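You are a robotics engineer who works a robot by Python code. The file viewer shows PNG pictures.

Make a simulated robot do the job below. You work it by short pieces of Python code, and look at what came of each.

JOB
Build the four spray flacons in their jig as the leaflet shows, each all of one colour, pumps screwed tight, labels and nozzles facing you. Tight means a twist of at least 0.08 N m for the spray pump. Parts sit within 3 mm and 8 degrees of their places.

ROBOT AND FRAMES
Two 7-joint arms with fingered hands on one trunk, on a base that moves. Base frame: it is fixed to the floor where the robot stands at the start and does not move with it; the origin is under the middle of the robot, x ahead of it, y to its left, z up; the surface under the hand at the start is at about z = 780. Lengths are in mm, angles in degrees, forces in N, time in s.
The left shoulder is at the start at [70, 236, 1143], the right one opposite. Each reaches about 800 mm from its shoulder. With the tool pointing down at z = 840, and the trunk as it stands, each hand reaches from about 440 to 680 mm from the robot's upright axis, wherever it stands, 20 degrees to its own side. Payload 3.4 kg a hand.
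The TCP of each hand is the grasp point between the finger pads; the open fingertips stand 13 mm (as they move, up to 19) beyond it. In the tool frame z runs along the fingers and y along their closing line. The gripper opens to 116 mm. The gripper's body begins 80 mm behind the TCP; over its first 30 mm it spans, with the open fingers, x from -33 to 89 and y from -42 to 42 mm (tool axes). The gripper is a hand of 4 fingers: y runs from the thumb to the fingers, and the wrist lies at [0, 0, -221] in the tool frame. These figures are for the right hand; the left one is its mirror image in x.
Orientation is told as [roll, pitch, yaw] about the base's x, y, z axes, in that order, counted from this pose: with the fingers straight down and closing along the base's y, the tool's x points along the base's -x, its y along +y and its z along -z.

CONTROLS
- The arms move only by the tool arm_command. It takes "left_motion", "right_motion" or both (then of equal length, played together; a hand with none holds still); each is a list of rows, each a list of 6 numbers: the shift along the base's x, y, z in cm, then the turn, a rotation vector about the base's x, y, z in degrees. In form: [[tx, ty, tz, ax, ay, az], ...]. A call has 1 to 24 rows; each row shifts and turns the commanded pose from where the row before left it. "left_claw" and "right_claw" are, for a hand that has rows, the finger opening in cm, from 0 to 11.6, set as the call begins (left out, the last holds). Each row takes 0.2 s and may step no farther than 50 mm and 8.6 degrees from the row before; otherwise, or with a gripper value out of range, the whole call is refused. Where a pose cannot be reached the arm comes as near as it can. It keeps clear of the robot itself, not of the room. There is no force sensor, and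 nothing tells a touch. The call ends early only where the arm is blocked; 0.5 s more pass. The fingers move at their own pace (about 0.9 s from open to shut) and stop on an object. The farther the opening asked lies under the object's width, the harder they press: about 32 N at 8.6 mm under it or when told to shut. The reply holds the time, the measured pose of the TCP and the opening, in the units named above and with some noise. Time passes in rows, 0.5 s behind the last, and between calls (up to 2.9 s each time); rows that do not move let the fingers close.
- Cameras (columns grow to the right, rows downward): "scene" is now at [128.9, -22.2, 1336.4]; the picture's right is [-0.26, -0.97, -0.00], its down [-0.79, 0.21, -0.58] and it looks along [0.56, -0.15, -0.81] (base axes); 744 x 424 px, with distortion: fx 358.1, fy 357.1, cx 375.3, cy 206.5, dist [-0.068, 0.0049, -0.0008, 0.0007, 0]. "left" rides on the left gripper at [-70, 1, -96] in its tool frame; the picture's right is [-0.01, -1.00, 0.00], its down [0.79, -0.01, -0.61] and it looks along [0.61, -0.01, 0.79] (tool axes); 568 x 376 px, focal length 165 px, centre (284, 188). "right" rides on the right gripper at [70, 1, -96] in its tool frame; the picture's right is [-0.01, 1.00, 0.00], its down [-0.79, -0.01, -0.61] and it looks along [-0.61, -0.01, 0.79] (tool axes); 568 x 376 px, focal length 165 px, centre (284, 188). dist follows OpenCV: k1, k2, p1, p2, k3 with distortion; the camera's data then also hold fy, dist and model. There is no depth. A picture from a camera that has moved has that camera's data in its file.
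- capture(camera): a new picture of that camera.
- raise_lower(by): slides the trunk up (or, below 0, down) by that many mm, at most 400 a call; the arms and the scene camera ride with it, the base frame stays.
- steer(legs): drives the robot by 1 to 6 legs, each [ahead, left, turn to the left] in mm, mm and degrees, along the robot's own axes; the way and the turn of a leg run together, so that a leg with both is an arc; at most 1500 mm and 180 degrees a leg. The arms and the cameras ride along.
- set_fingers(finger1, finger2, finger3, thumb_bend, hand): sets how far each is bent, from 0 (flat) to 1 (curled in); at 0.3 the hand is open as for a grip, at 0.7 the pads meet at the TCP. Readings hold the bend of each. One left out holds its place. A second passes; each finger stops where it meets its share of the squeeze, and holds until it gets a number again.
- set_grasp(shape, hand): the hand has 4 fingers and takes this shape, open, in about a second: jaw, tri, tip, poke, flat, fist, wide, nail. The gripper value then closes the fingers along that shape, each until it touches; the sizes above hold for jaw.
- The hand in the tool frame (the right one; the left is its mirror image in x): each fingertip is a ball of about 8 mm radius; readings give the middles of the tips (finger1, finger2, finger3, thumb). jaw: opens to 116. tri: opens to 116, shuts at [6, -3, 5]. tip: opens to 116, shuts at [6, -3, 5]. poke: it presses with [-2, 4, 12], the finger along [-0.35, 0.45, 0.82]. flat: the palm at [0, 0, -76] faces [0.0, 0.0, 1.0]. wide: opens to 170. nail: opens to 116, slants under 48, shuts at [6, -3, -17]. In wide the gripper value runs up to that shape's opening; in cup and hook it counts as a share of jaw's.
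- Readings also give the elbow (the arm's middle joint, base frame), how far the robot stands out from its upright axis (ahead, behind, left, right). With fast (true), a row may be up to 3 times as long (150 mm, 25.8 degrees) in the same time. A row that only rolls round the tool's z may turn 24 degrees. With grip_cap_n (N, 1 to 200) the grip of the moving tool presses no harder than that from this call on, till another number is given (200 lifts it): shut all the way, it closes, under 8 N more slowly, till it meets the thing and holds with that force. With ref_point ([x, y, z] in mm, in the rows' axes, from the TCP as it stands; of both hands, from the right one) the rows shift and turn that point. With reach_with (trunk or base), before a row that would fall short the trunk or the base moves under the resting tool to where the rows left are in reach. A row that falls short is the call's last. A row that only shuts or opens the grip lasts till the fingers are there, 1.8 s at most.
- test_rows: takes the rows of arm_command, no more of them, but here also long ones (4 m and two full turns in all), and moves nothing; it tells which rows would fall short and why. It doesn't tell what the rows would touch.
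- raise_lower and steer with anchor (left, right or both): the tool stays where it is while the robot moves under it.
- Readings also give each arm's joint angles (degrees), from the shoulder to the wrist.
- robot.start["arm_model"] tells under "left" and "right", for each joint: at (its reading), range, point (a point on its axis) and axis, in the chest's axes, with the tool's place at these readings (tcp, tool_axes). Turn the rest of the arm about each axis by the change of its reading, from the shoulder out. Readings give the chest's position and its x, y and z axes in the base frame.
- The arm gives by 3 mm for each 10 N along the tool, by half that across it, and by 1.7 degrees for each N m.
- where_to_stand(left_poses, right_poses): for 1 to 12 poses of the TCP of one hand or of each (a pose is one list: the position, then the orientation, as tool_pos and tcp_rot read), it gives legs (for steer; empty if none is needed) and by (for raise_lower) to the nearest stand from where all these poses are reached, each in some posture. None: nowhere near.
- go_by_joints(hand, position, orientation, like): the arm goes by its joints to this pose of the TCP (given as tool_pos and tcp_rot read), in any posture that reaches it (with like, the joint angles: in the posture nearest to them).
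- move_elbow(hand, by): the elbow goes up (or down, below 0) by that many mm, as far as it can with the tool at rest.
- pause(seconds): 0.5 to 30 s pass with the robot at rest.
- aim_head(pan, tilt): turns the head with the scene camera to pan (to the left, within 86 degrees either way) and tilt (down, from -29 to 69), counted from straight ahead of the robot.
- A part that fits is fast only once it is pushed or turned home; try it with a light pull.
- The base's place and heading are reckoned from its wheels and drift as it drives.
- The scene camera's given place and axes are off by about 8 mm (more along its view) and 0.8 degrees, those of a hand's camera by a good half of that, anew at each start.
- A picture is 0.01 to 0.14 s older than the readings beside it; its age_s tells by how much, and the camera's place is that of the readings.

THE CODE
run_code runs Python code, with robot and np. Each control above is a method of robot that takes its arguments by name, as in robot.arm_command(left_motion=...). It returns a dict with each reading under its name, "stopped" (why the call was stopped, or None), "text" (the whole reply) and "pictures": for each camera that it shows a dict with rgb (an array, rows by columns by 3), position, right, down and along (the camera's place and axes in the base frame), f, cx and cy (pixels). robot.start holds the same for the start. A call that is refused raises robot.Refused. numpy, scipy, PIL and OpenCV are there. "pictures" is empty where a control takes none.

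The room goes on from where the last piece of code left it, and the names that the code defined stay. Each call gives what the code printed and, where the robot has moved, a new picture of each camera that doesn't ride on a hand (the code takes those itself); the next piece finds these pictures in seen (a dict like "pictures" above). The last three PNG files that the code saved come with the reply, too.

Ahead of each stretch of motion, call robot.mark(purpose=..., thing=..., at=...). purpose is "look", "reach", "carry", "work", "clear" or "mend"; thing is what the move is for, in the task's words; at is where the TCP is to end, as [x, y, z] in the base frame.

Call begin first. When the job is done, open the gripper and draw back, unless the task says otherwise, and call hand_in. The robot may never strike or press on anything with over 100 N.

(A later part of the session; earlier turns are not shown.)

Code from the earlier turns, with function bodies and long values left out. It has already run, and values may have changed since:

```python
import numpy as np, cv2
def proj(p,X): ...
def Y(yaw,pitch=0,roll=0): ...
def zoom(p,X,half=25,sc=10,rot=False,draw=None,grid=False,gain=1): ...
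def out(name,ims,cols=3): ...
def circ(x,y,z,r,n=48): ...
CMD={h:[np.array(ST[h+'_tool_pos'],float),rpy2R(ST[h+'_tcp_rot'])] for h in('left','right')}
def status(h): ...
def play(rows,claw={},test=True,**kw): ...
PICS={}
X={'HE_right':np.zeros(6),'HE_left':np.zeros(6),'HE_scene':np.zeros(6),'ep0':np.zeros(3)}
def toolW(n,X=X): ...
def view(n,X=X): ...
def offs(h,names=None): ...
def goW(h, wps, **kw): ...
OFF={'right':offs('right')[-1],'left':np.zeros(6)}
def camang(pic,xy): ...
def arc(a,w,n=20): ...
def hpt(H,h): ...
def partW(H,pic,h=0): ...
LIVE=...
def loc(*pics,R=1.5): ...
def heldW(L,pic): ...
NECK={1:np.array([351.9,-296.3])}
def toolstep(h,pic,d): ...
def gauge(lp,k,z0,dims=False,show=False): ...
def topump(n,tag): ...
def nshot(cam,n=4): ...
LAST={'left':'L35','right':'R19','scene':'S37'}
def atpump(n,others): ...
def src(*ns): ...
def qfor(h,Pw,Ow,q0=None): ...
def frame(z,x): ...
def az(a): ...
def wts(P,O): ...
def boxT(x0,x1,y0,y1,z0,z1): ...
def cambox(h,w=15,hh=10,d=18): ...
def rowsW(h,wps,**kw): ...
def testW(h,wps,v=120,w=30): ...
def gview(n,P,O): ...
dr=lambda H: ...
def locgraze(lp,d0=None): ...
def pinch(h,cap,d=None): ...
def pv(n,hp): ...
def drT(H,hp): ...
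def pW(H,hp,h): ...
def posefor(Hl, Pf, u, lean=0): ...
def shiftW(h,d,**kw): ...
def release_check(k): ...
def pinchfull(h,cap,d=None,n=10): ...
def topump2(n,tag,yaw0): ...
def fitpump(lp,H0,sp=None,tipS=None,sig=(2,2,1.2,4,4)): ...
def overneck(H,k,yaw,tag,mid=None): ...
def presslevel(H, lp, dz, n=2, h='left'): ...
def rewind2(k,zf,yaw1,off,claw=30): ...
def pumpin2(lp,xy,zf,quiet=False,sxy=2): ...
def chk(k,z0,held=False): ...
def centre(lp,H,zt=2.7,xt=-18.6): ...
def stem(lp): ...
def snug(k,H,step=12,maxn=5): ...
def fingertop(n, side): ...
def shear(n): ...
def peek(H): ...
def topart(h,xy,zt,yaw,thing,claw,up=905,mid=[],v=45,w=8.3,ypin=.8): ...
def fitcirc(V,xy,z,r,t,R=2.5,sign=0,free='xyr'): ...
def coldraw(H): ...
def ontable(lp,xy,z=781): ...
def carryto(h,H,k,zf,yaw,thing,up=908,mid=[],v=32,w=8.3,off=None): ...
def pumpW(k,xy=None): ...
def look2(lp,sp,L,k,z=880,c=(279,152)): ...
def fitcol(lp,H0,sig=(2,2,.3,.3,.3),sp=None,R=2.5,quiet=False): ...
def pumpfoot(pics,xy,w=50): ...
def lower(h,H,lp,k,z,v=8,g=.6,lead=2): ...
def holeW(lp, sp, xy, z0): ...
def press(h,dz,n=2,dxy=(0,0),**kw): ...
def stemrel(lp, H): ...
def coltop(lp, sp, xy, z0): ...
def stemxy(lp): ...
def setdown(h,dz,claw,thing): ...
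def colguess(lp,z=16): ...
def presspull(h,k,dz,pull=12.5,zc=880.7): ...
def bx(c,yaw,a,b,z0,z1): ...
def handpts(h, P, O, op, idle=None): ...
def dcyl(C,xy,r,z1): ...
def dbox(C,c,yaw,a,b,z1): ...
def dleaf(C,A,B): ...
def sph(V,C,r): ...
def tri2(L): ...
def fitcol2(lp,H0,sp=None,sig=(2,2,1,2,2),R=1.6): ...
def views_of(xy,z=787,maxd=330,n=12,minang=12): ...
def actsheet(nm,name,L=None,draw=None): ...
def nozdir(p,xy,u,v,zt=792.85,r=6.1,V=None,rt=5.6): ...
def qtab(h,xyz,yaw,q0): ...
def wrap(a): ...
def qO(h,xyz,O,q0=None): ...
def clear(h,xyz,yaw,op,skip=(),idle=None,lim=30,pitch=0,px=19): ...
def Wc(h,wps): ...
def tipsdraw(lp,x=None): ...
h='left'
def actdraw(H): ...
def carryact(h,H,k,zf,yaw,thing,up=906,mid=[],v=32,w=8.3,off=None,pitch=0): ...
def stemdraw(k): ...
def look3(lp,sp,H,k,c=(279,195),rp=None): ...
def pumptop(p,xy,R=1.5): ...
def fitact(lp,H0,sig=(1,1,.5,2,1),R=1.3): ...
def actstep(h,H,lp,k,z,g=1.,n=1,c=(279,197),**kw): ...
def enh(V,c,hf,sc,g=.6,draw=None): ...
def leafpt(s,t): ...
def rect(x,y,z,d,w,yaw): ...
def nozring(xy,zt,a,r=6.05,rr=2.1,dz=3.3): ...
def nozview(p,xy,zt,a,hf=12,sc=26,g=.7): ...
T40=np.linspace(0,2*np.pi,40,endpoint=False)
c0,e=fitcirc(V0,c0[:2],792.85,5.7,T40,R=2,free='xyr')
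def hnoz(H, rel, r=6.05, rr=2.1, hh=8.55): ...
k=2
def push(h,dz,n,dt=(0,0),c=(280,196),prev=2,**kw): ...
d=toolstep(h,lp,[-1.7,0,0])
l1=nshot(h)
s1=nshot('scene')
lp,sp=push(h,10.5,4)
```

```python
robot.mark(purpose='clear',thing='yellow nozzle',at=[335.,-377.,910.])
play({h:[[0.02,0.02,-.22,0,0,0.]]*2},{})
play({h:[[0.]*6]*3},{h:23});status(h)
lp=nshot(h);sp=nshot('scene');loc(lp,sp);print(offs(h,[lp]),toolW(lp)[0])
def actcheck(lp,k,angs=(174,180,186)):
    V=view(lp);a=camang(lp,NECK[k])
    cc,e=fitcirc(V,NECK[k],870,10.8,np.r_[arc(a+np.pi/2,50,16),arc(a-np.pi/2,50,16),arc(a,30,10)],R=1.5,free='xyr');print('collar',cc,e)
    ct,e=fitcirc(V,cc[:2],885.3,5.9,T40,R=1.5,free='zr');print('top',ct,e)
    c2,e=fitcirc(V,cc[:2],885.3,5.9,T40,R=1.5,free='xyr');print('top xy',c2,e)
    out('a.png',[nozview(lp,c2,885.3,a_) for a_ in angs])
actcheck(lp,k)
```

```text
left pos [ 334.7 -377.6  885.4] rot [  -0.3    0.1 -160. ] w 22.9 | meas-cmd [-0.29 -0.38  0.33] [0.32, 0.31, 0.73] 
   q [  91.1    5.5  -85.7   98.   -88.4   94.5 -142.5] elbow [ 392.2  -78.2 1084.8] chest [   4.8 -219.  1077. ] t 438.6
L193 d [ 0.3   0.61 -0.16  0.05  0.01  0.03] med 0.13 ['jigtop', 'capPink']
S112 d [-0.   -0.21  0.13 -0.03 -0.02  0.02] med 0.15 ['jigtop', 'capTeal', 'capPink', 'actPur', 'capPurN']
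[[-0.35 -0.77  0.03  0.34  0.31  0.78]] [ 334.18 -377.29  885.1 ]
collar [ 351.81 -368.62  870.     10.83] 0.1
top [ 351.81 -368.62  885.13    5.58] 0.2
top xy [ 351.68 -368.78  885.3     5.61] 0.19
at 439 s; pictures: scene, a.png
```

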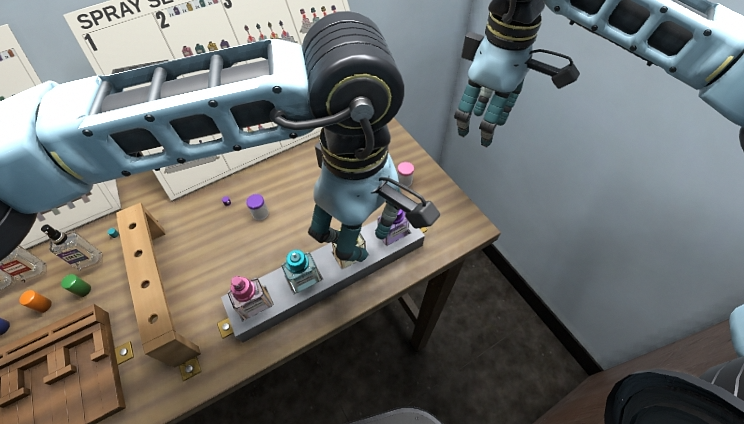

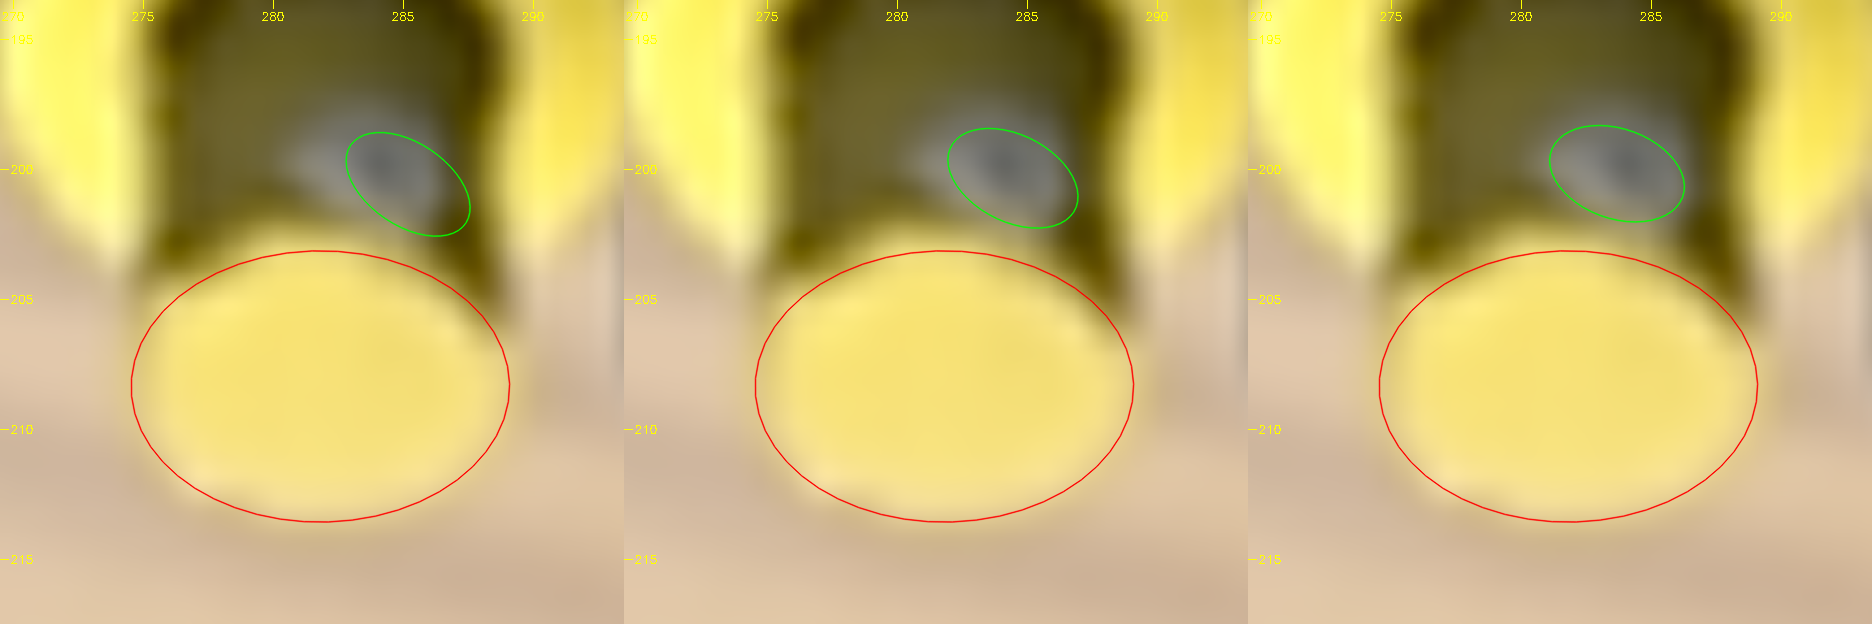

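```python
def unwrap_side(p,xy,zt,a0,da=70,r=6.05,V=None):
    V=view(p) if V is None else V
    A,Zz=np.meshgrid(np.arange(a0-da,a0+da+.1,.5),np.arange(zt-.5,zt-8,-.05))
    P=np.stack([xy[0]+r*np.cos(np.radians(A)),xy[1]+r*np.sin(np.radians(A)),Zz],-1).reshape(-1,3);uv=proj(V,P).astype(np.float32)
    return A,Zz,cv2.remap(np.asarray(V['rgb'],np.float32),uv[:,0].reshape(A.shape),uv[:,1].reshape(A.shape),cv2.INTER_CUBIC)
def nozangle(p,xy,zt,a0,ch='min'):
    A,Zz,I=unwrap_side(p,xy,zt,a0,45);g=I.min(2);m=(Zz<zt-2.3)&(Zz>zt-5)
    pr=(g*m).sum(0)/m.sum(0);a=A[0];lo=np.percentile(pr,12);w=np.clip((pr-lo)/(np.percentile(pr,85)-lo),0,1);w=np.clip((w-.3)/.4,0,1)
    return (a*w).sum()/w.sum(),a[w>.5].min(),a[w>.5].max()
ims=[]
for p,xy,zt,a0 in(('L193',(351.68,-368.78),885.3,183),('L184',c0[:2],792.85,-93),('L181',(350.08,-225.95),885.11,180)):
    print(p,np.round(nozangle(p,xy,zt,a0),1));A,Zz,I=unwrap_side(p,xy,zt,a0);im=cv2.resize(np.clip(255*(np.clip(I,0,255)/255)**.7,0,255).astype(np.uint8),(640,400));cv2.line(im,(320,0),(320,60),(255,0,0),1);ims.append(im)
out('a.png',ims)
```

```text
L193 [186.7 163.5 210. ]
L184 [ -94.4 -117.5  -70.5]
L181 [164.3 135.  193. ]
at 439 s; pictures: a.png
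```

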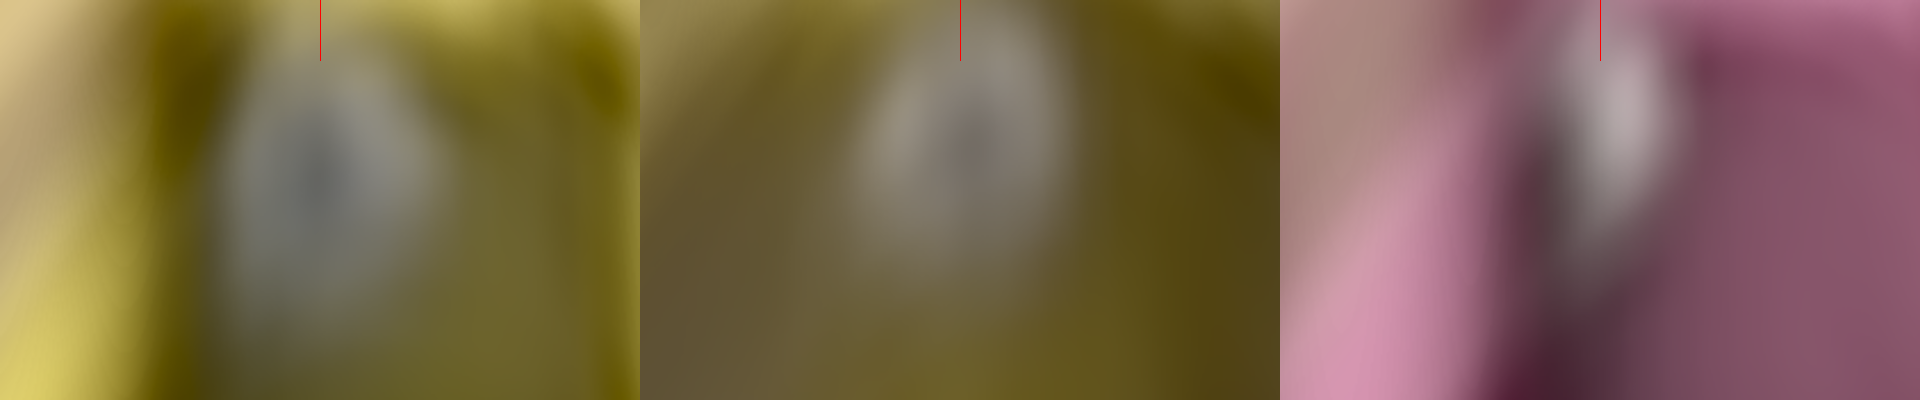

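```python
yaw=-128;print(clear('left',[*X['actPur'],795],yaw,23,skip=('actPur','actYel','actPink')))
OFF['left']=np.array([0.2,-.3,0.4,-.2,.3,.45]);OL=Y(yaw);QL=np.r_[X['actPur'],797.5]-OL@[-19,.1,0];P=toolW(LAST[h])[0]
robot.mark(purpose='reach',thing='purple nozzle',at=[float(a) for a in QL])
goW(h,[([P[0],P[1],912],None),([P[0]+70,P[1]+45,912],None),([QL[0],QL[1],868],OL),([QL[0],QL[1],815],None),(QL,None)],v=40,rnd=18)
l0=nshot(h);sp=nshot('scene');LIVE.remove('actPur');loc(l0,sp);V0=view(l0);c0,e=fitcirc(V0,X['actPur'],792.85,5.8,T40,R=2.5,free='xyr');print(toolW(l0)[0],offs(h,[l0]),c0,ontable(l0,c0))
out('a.png',[zoom(V0,(279,160),24,20,draw=[circ(*c0[:2],792.85,5.8),circ(*c0[:2],781,6),(nozring(c0,792.85,-159),(0,255,0))]+tipsdraw(l0),gain=1.3),zoom(V0,(284,170),160,3,gain=1.1)])
```

```text
{'leaf2': 11}
left pos [ 566.1 -226.6  798.2] rot [  -0.2   -0.1 -127.7] w 23.0 | meas-cmd [-0.11 -1.05  1.1 ] [-0.16, 0.52, 0.53] 
   q [  82.3   28.8  -88.7   76.6  -95.9   86.2 -154.9] elbow [ 400.3   29.4 1043.1] chest [   3.8 -218.6 1077.3] t 441.3
L194 d [ 0.05  0.31  0.34 -0.01  0.01 -0.01] med 0.52 ['capPurN']
S113 d [ 0.06 -0.11  0.36 -0.03 -0.01  0.01] med 0.11 ['jigtop', 'capTeal', 'capPink', 'capPurN']
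[ 566.24 -226.27  798.61] [[-0.08 -0.56  1.51 -0.2   0.51  0.52]] [ 555.27 -241.32  792.85    6.1 ] [-18.57   0.65  17.65  -0.13  -0.17]
at 441 s; pictures: scene, a.png
```

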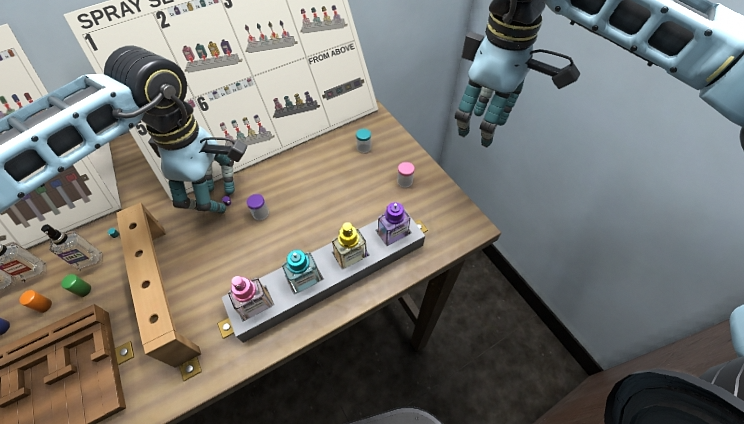

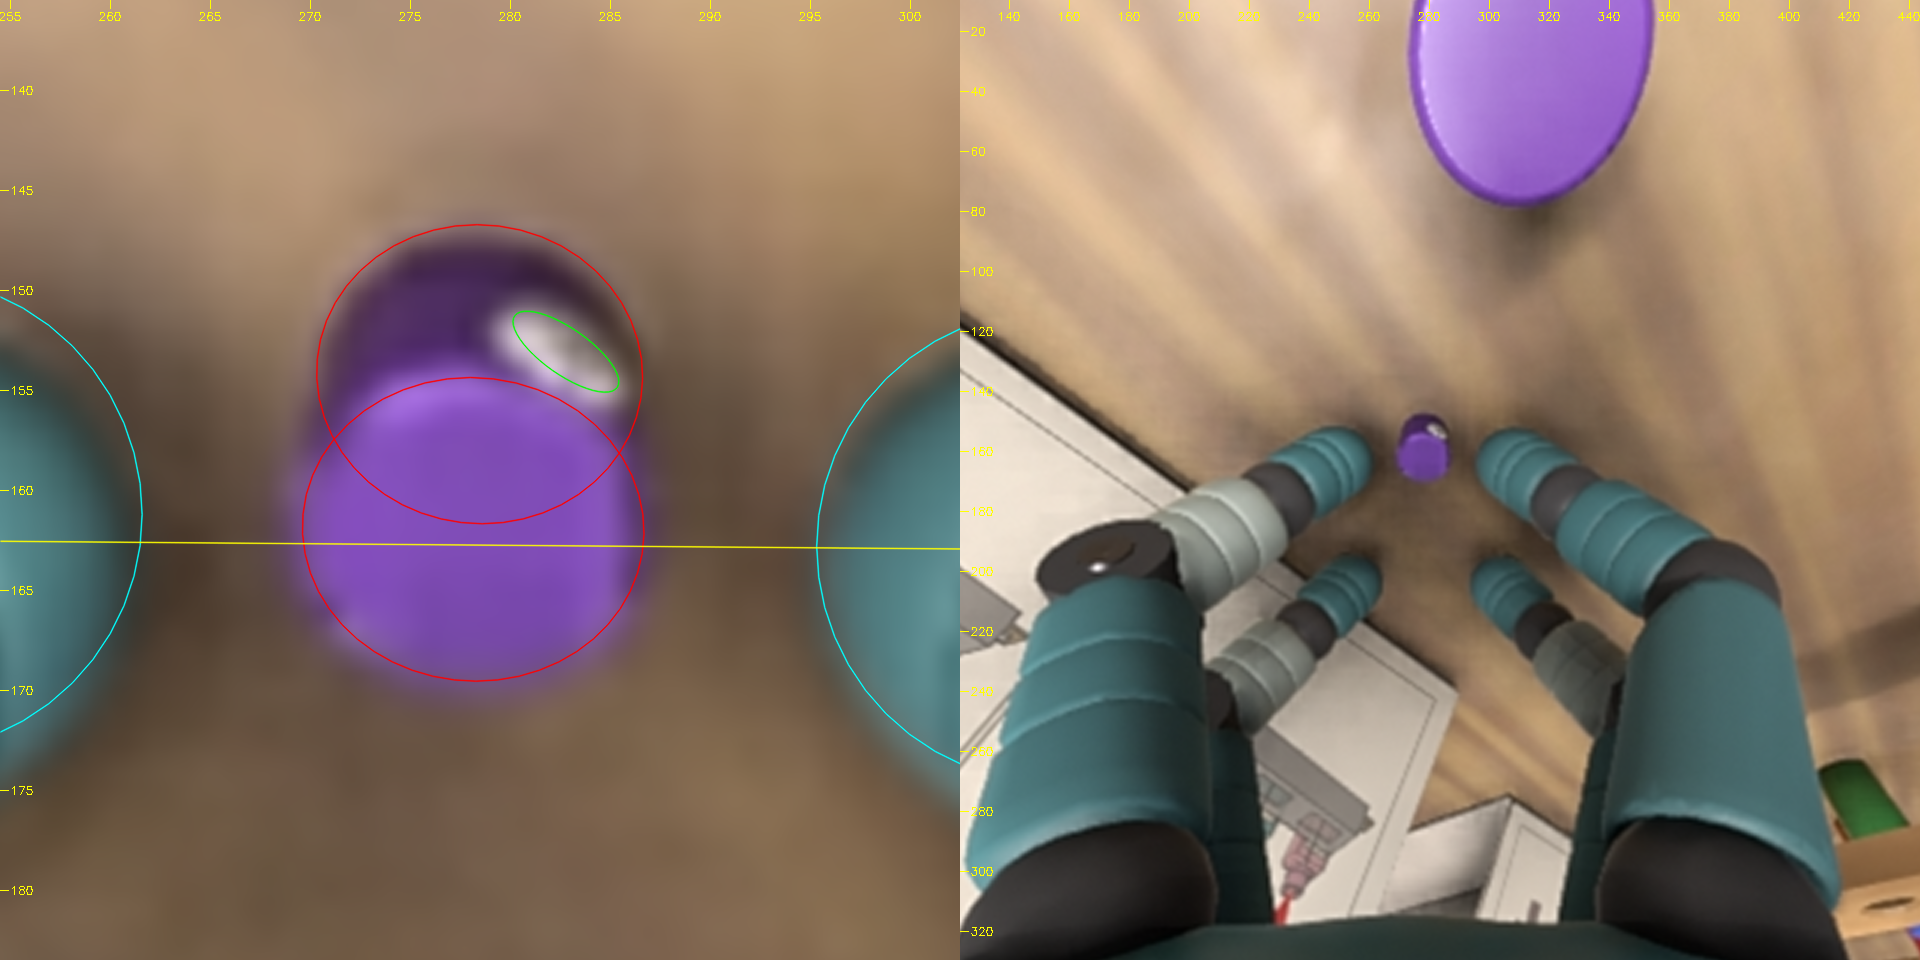

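```python
d=toolstep(h,l0,[.5,.2,0]);d[2]=-3.1
robot.mark(purpose='reach',thing='purple nozzle',at=[float(a) for a in CMD[h][0]+d])
play({h:[list(np.r_[d/10,0,0,0]),[0.]*6]},{})
l0=nshot('left');loc(l0);V0=view(l0);c0,e=fitcirc(V0,c0[:2],792.85,5.9,T40,R=2,free='xyr');print(toolW(l0)[0],offs(h,[l0]),ontable(l0,c0));H0=ontable(l0,c0)
pinchfull(h,16,None,n=11)
lp=nshot('left');loc(lp);V=view(lp);print(toolW(lp)[0])
out('a.png',[zoom(V0,(279,160),24,20,draw=[circ(*c0[:2],792.85,5.8),circ(*c0[:2],781,6),(nozring(c0,792.85,-159),(0,255,0))]+tipsdraw(l0),gain=1.3),zoom(V,(279,160),24,20,draw=[circ(*c0[:2],792.85,5.8),circ(*c0[:2],781,6),(nozring(c0,792.85,-159),(0,255,0))]+tipsdraw(lp),gain=1.3)])
```

```text
L195 d [-0.09  0.4  -0.51  0.01 -0.02 -0.02] med 0.11 ['capPurN']
[ 566.07 -225.    793.39] [[-0.72  0.45 -0.61 -0.16  0.47  0.52]] [-20.45   1.06  12.41  -0.07  -0.16]
left pos [ 566.5 -225.2  793.9] rot [  -0.1   -0.1 -127.7] w 6.2 | meas-cmd [-0.17  0.07 -0.1 ] [-0.22, 0.44, 0.53] 
   q [  82.    28.9  -88.8   76.5  -96.1   85.7 -155. ] elbow [ 402.4   31.9 1044.1] chest [   3.8 -218.6 1077.3] t 444.5
   tips [[-19.0, 9.6, 3.9], [19.2, 4.3, 4.5], [18.1, -5.7, 3.8], [-18.9, -10.7, 2.8]]
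L196 d [-0.1   0.28 -0.74  0.02 -0.03 -0.01] med 0.12 ['capPurN']
[ 565.97 -225.23  793.15]
at 445 s; pictures: scene, a.png
```

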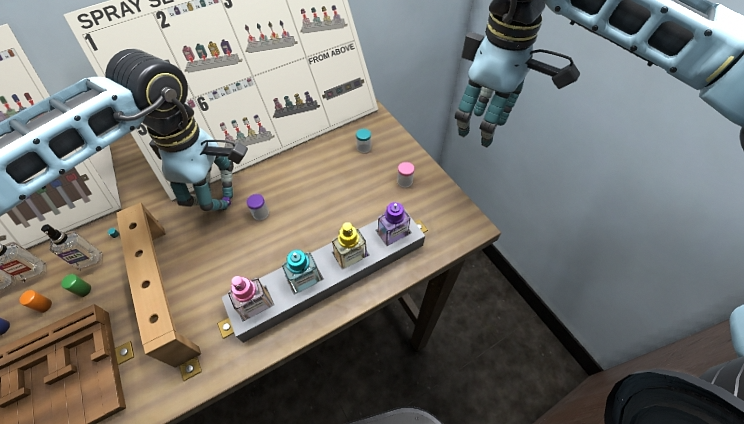

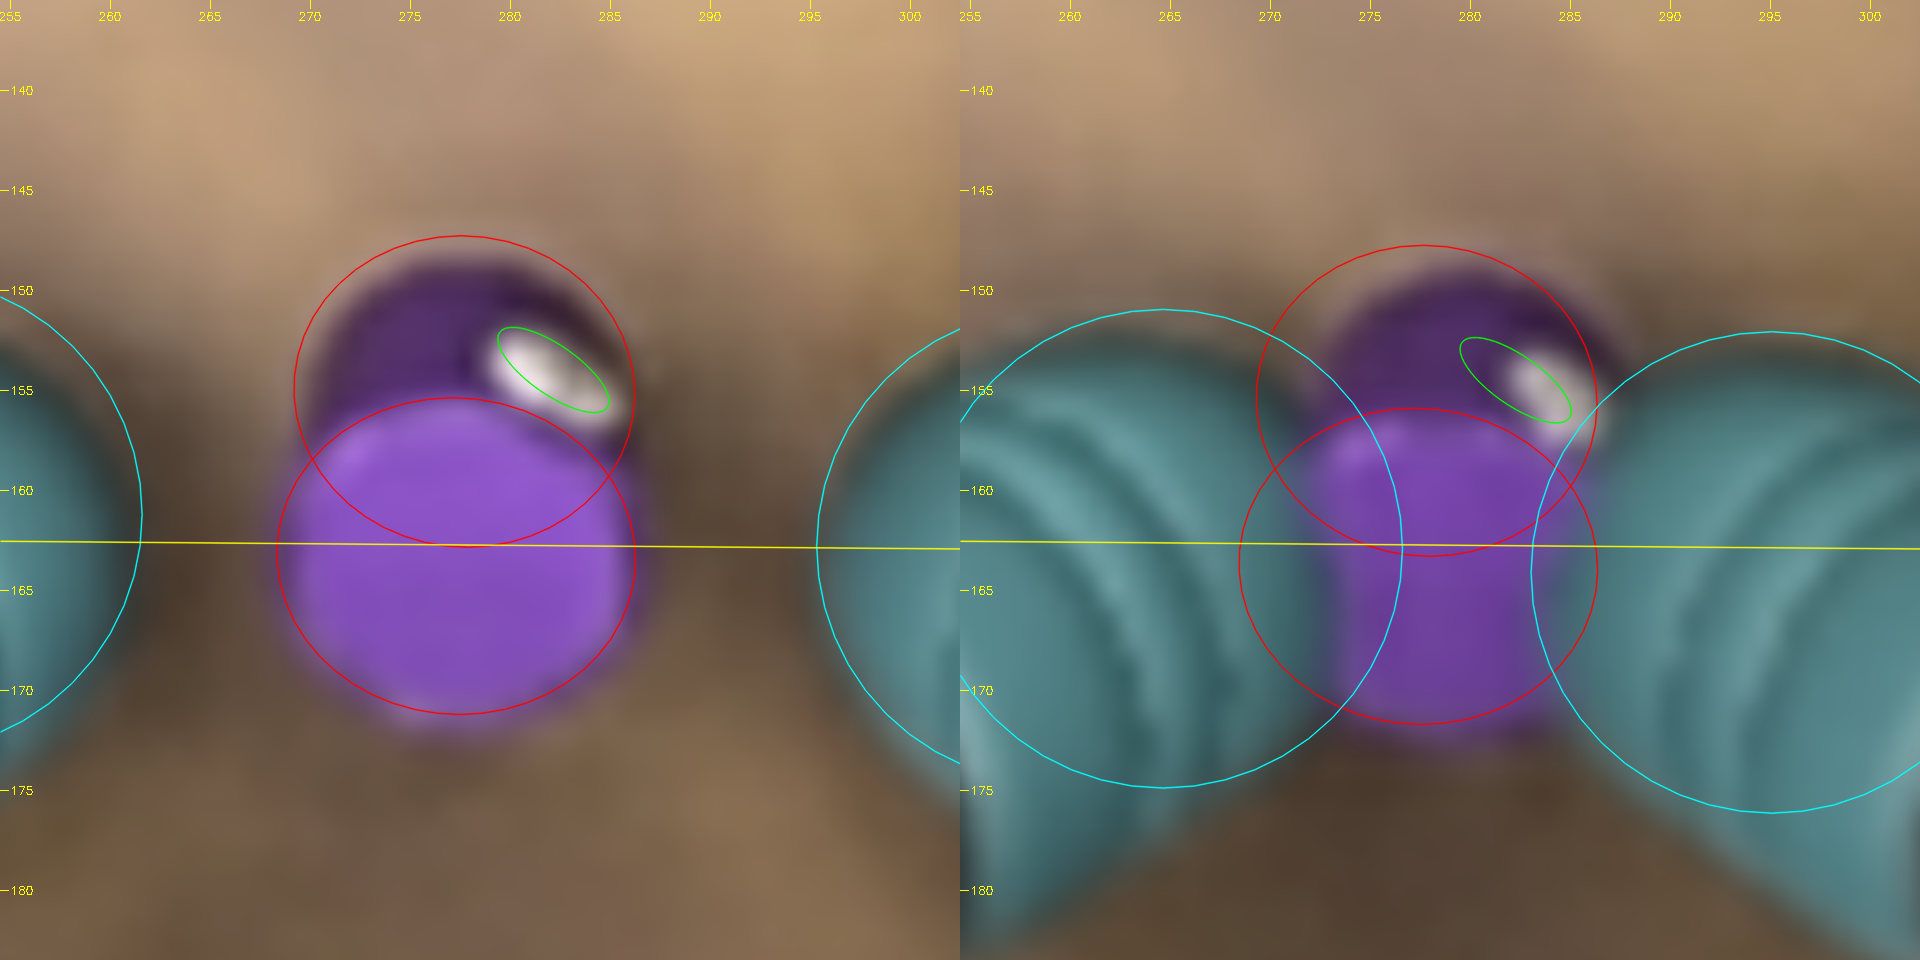

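```python
robot.mark(purpose='carry',thing='purple nozzle',at=[368.5,-430.5,897.])
shiftW(h,[0,0,30],v=12)
lp=nshot('left');loc(lp);V=view(lp);print(toolW(lp)[0],PICS[lp]['tips'][[0,3]])
H=fitact(lp,[-19.7,-.5,12.6,0,0],sig=(.7,1,.4,1.5,1))
out('a.png',[enh(V,(280,160),16,20,.7,draw=heldW(actdraw(H)+[(hnoz(H,r_),(0,255,0))],lp)) for r_ in(-25,-31,-37)])
```

```text
left pos [ 567.  -225.3  824.5] rot [  -0.1   -0.1 -127.7] w 6.2 | meas-cmd [ 0.33 -0.03  0.5 ] [-0.22, 0.44, 0.53] 
   q [  84.6   29.3  -87.4   77.4  -94.5   88.9 -154.7] elbow [ 399.6   33.8 1053.9] chest [   3.7 -218.6 1077.3] t 445.7
L197 d [ 0.17  0.12  0.13 -0.    0.    0.  ] med 0.32 ['capPurN']
[ 566.99 -225.64  824.65] [[-19.    9.6   3.9]
 [-18.9 -10.7   2.8]]
held [-19.22  -0.41  12.46  -2.66   0.85] +- [0.22 0.16 0.4  0.82 1.21] med 0.23
at 446 s; pictures: scene, a.png
```

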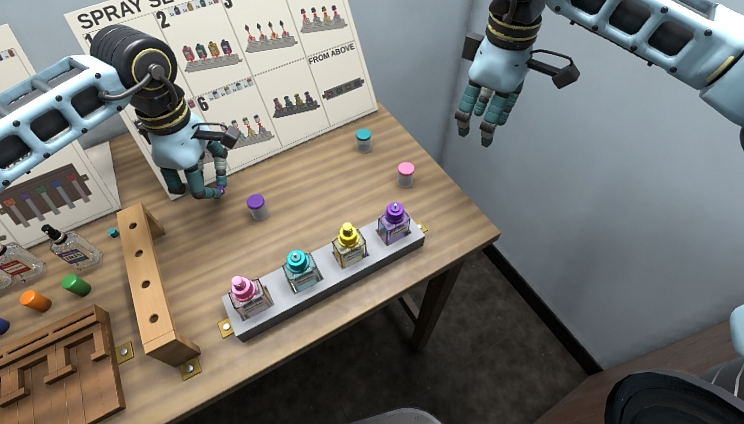

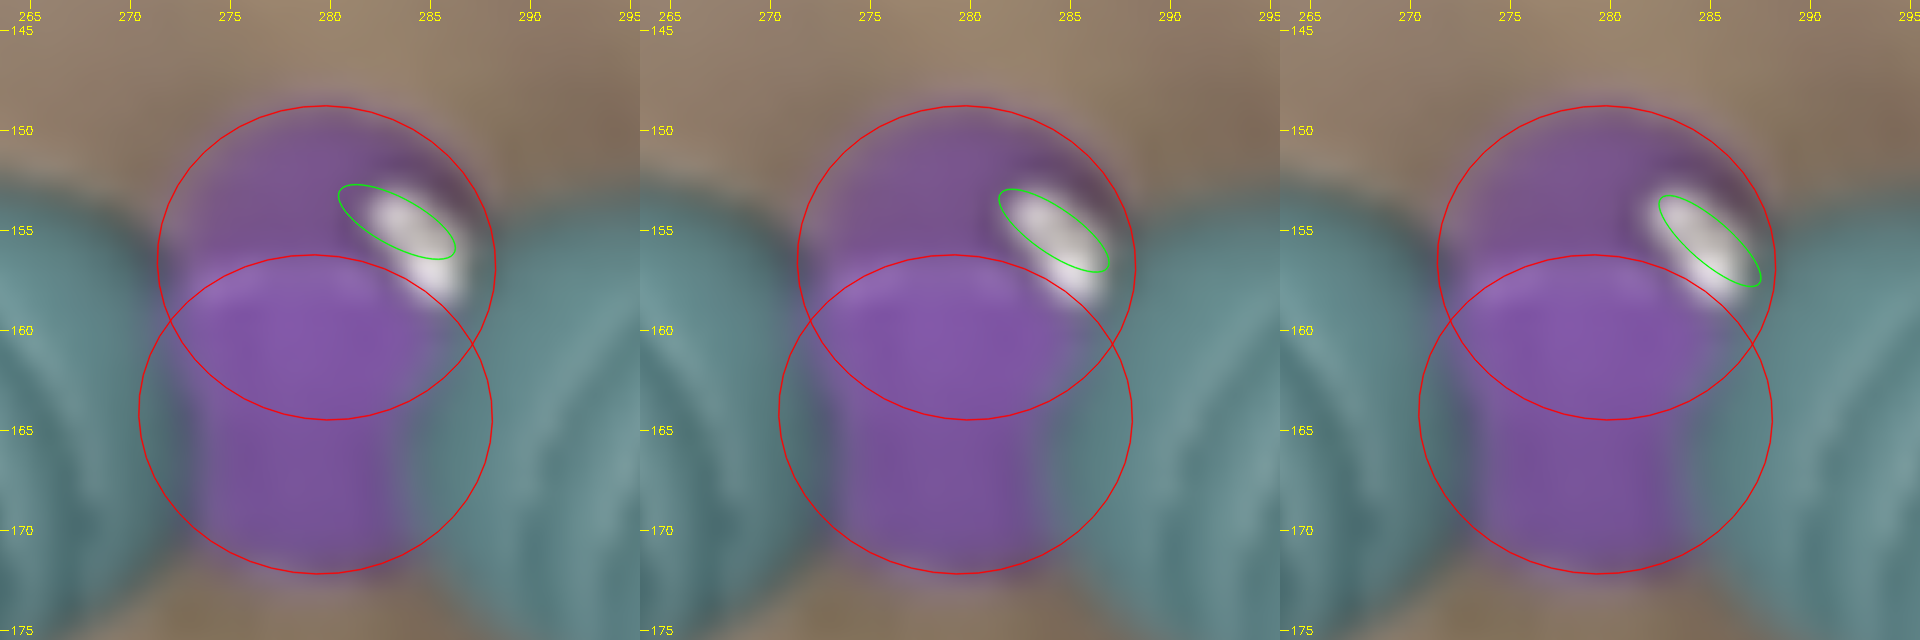

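```python
k=3;H=np.array([-19.6,-.5,12.5,0,0])
lp,sp=carryact(h,H,k,884.5,-144,'purple nozzle',v=36,off=[-0.4,-.4,0.4,.3,.25,.6])
xy=pumptop(lp,NECK[k]);f=partW(H,lp);print(xy,'err(tool)',(ontable(lp,xy,f[2])[:2]-H[:2]).round(2))
look3(lp,sp,H,k,c=(279,152))
rp=nshot('right');loc(rp)
out('b.png',[enh(view(lp),(280,158),20,16,.7),enh(view(sp),partW(H,lp,6),14,23,.7),enh(view(rp),partW(H,lp,6),24,13,.7,draw=heldW(actdraw(H),lp))])
```

```text
left pos [ 371.2 -428.6  895.7] rot [   0.     0.  -143.8] w 6.2 | meas-cmd [ 1.54  1.06 -0.9 ] [0.3, 0.25, 0.58] 
   q [  92.5   -4.1  -85.5   78.2  -88.5   94.6 -136.5] elbow [ 379.1 -124.7 1092.7] chest [   4.5 -219.1 1079.4] t 448.5
L198 d [ 0.31 -0.18 -0.15 -0.06 -0.02  0.09] med 0.11 ['jigtop', 'capPink']
S114 d [ 0.13 -0.17  0.11 -0.04 -0.01  0.01] med 0.14 ['jigtop', 'capPink', 'capPurN']
[[ 1.71  0.92 -0.99  0.26  0.28  0.65]] [ 354.57 -439.31  883.13]
[ 352.75 -440.77] err(tool) [-2.32  0.11]
R39 d [ 0.16 -0.7  -0.52 -0.09 -0.01 -0.02] med 0.11 ['jigtop', 'capTeal']
at 449 s; pictures: scene, a.png, b.png
```

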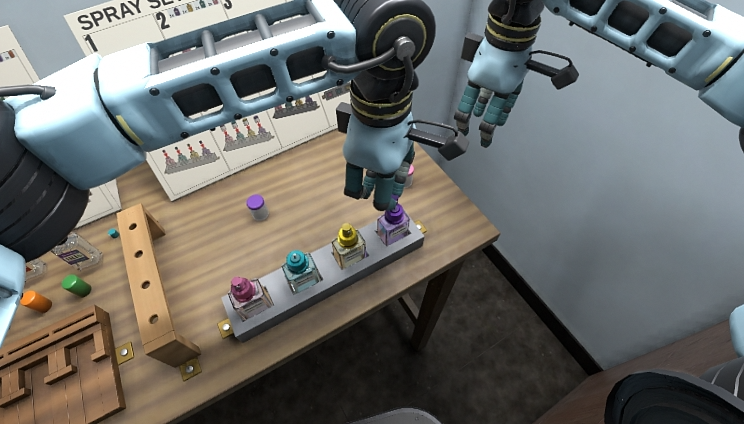

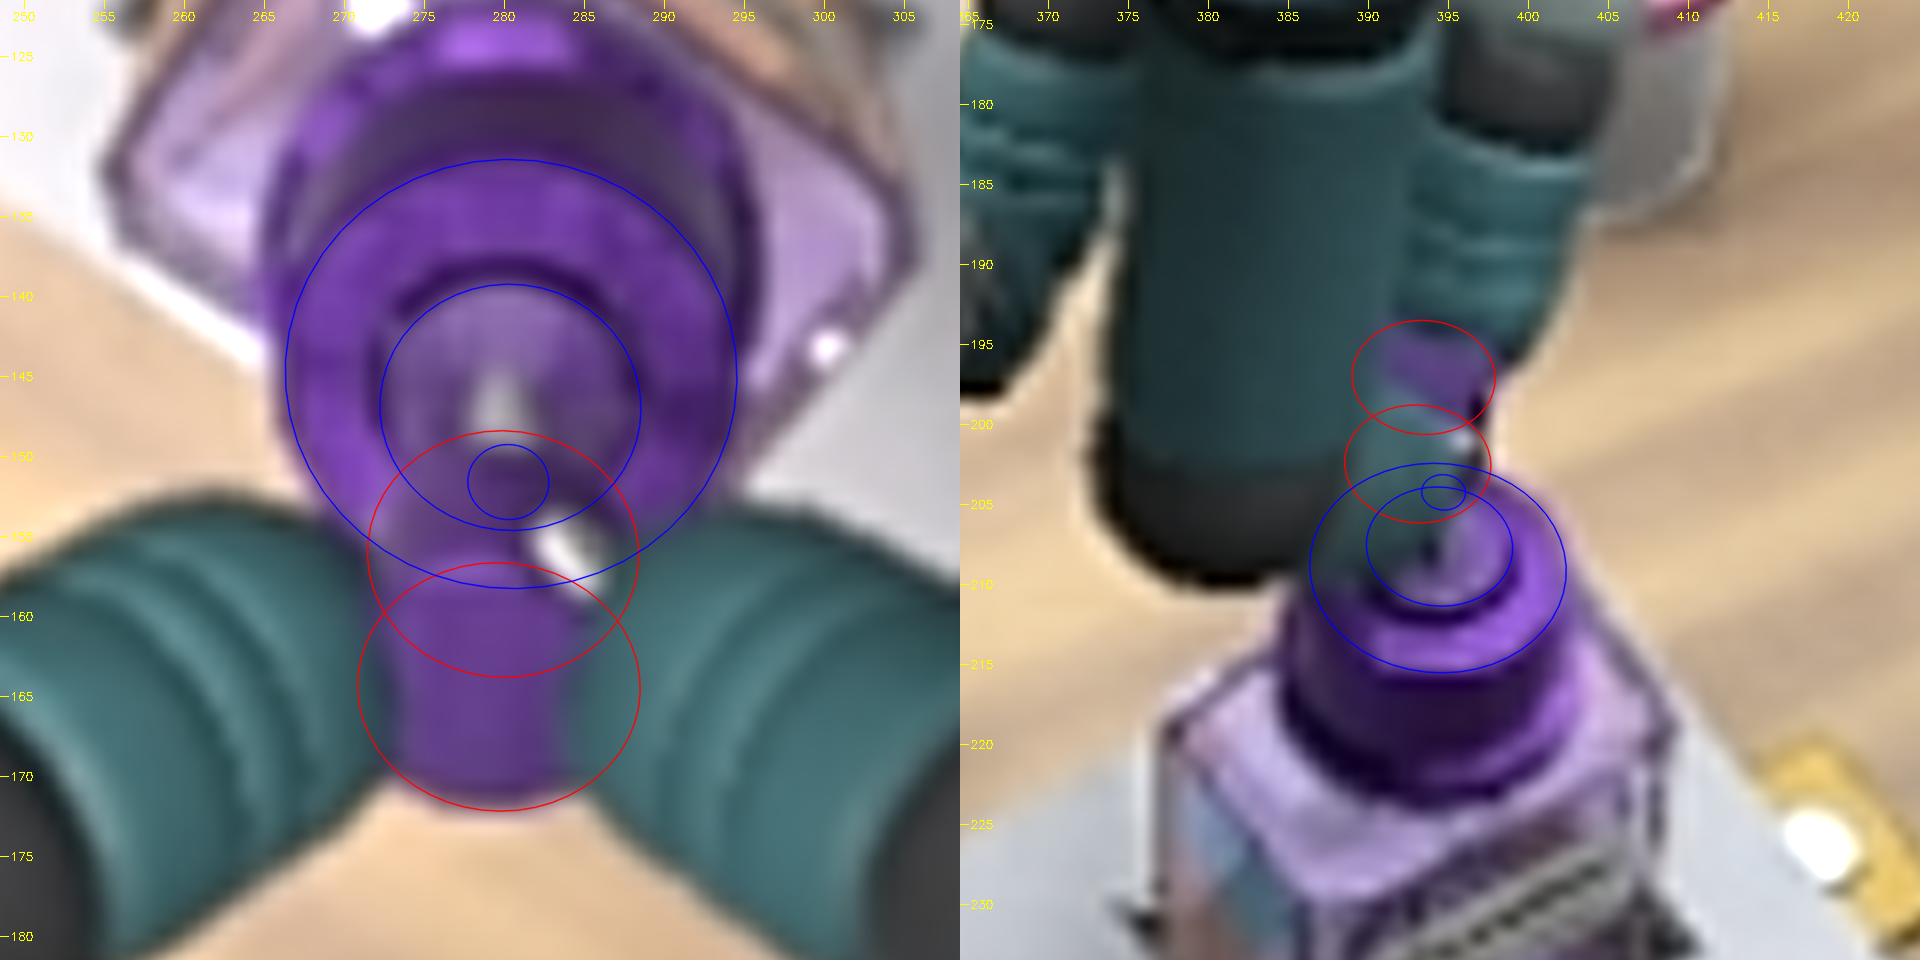

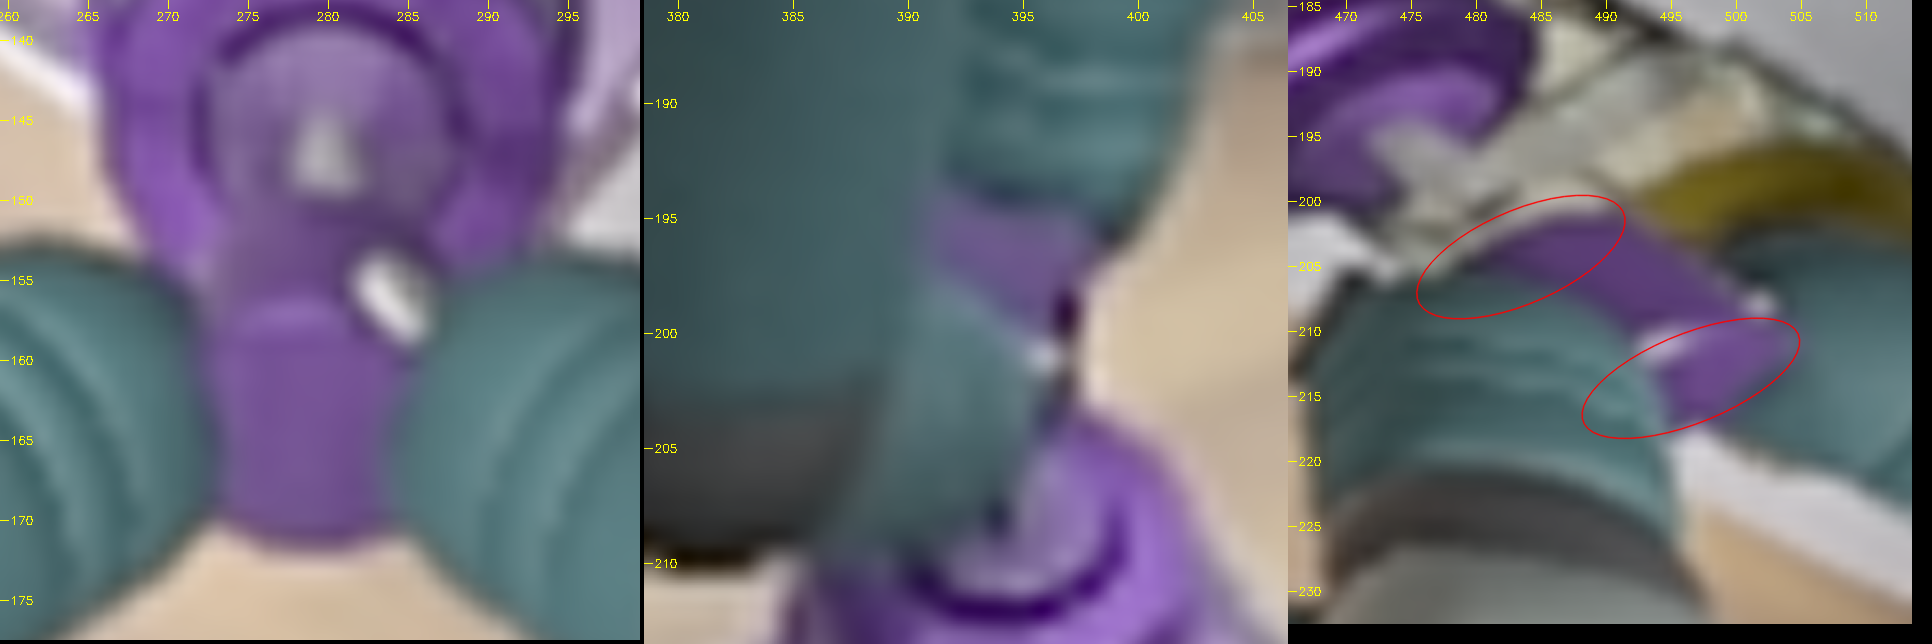

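```python
H=np.array([-19.35,-.3,12.5,0,0]);NECK[3]=np.array([352.7,-440.7])
lp,sp=actstep(h,H,lp,k,882.0,g=.85,n=2,c=(279,154))
```

```text
left pos [ 368.7 -429.4  896.4] rot [   0.    -0.1 -143.9] w 6.2 | meas-cmd [0.85 1.5  0.93] [0.24, 0.33, 0.48] 
   q [  92.5   -4.2  -85.5   78.5  -88.6   94.6 -136.1] elbow [ 377.4 -119.7 1092.4] chest [   4.5 -219.2 1079.4] t 449.8
L199 d [ 0.75 -0.73 -0.57 -0.05 -0.02 -0.02] med 0.17 ['jigtop', 'capPink']
S115 d [ 0.12 -0.13  0.25 -0.03 -0.01 -0.01] med 0.15 ['jigtop', 'capTeal', 'capPink', 'capPurN']
step [-1.82 -1.24 -1.13] offs [[ 1.36  1.02 -0.07  0.25  0.27  0.48]] foot [ 352.69 -440.4   882.92] pump [ 352.99 -440.7 ] err(tool) [0.07 0.42]
at 450 s; pictures: scene, a.png
```

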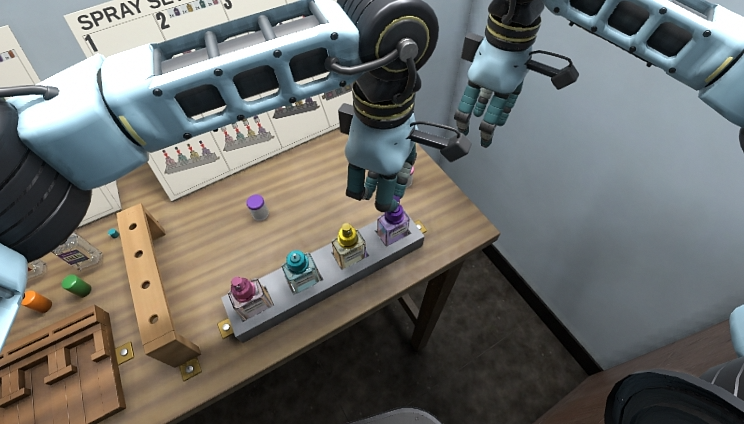

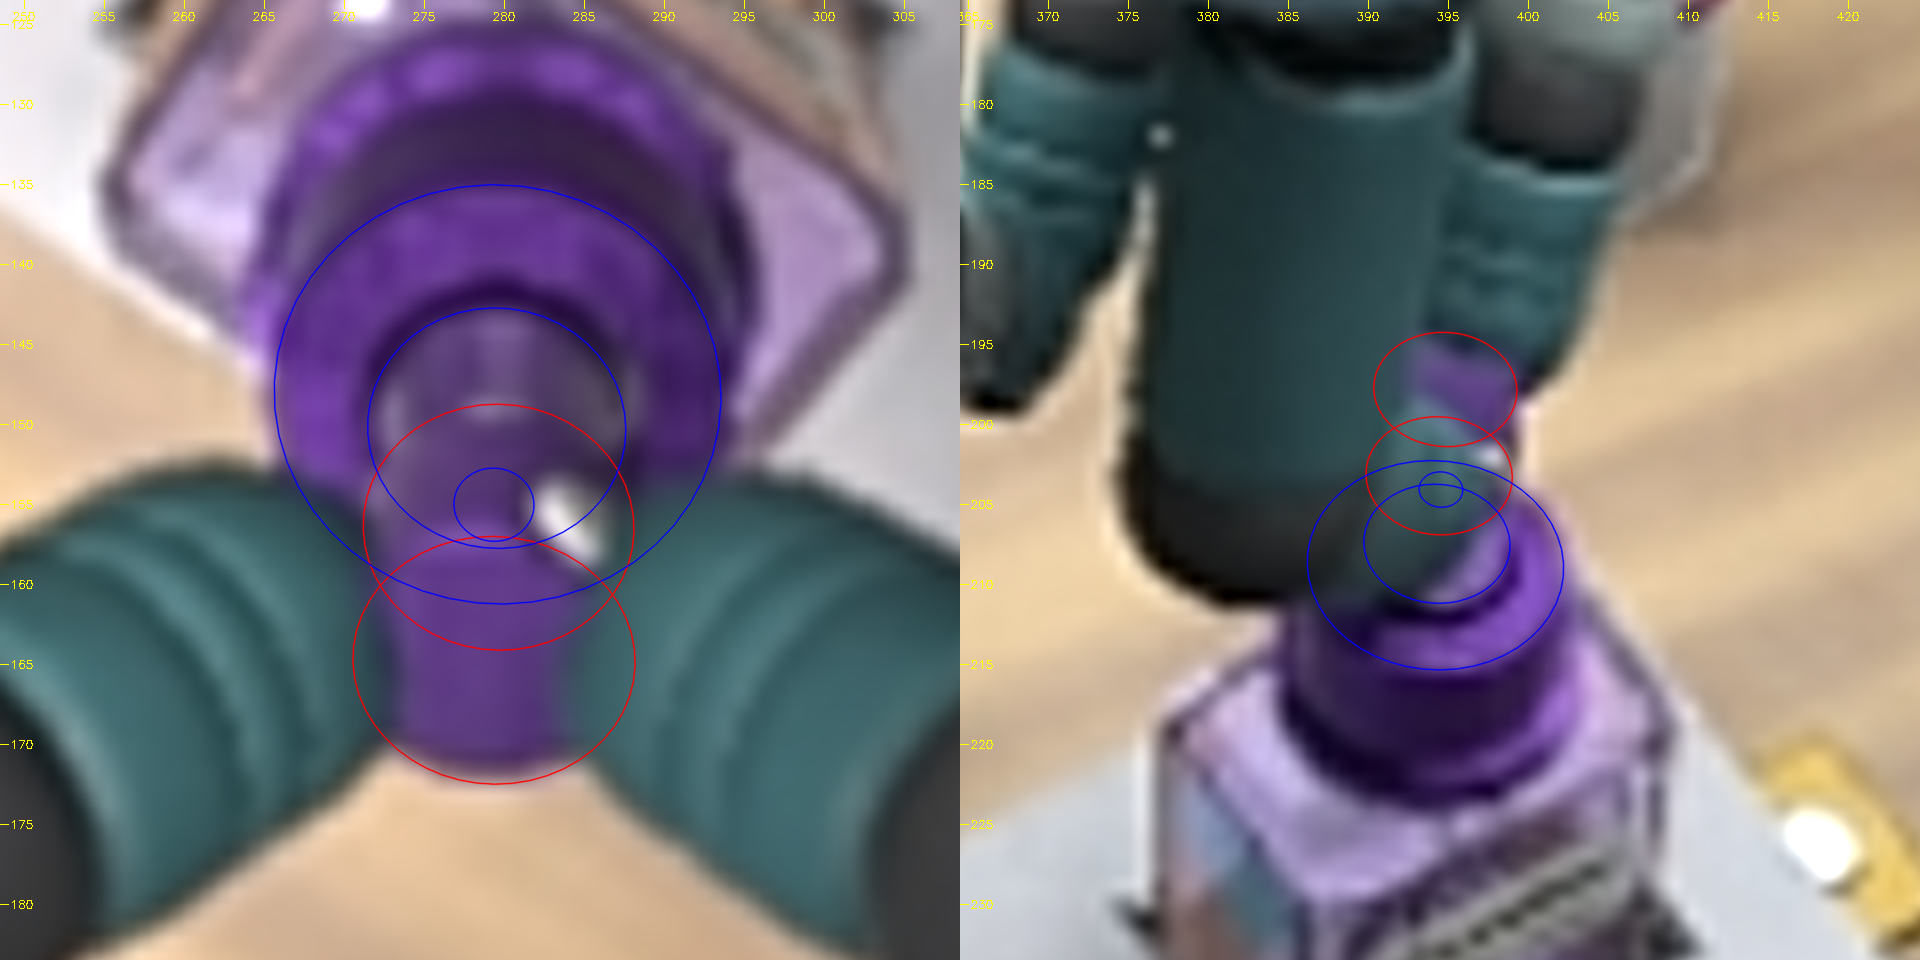

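```python
robot.mark(purpose='work',thing='purple nozzle',at=[368.3,-429.3,884.])
lp,sp=push(h,-5,3,dt=(0,.15),c=(279,156))
```

```text
left pos [ 367.9 -429.5  891.7] rot [   0.    -0.1 -143.9] w 6.3 | meas-cmd [-0.03  1.52  1.23] [0.24, 0.33, 0.48] 
   q [  92.1   -4.3  -85.9   78.6  -88.8   94.1 -136. ] elbow [ 379.2 -125.5 1090.8] chest [   4.4 -219.1 1079.5] t 450.7
L200 d [ 0.23 -0.2  -0.07 -0.04 -0.01  0.05] med 0.10 ['jigtop', 'capPink']
S116 d [ 0.35 -0.25  0.11 -0.    0.01  0.  ] med 0.20 ['jigtop', 'capPink', 'capPurN']
offs [[0.07 0.7  0.66 0.22 0.32 0.5 ]] TCP [ 367.35 -429.74  891.13] pump [ 351.68 -440.76] [-19.12  -0.27  18.17] [[-19.0, 9.6, 3.9], [19.2, 4.3, 4.5], [18.1, -5.7, 3.8], [-18.9, -10.7, 2.8]]
at 451 s; pictures: scene, a.png
```

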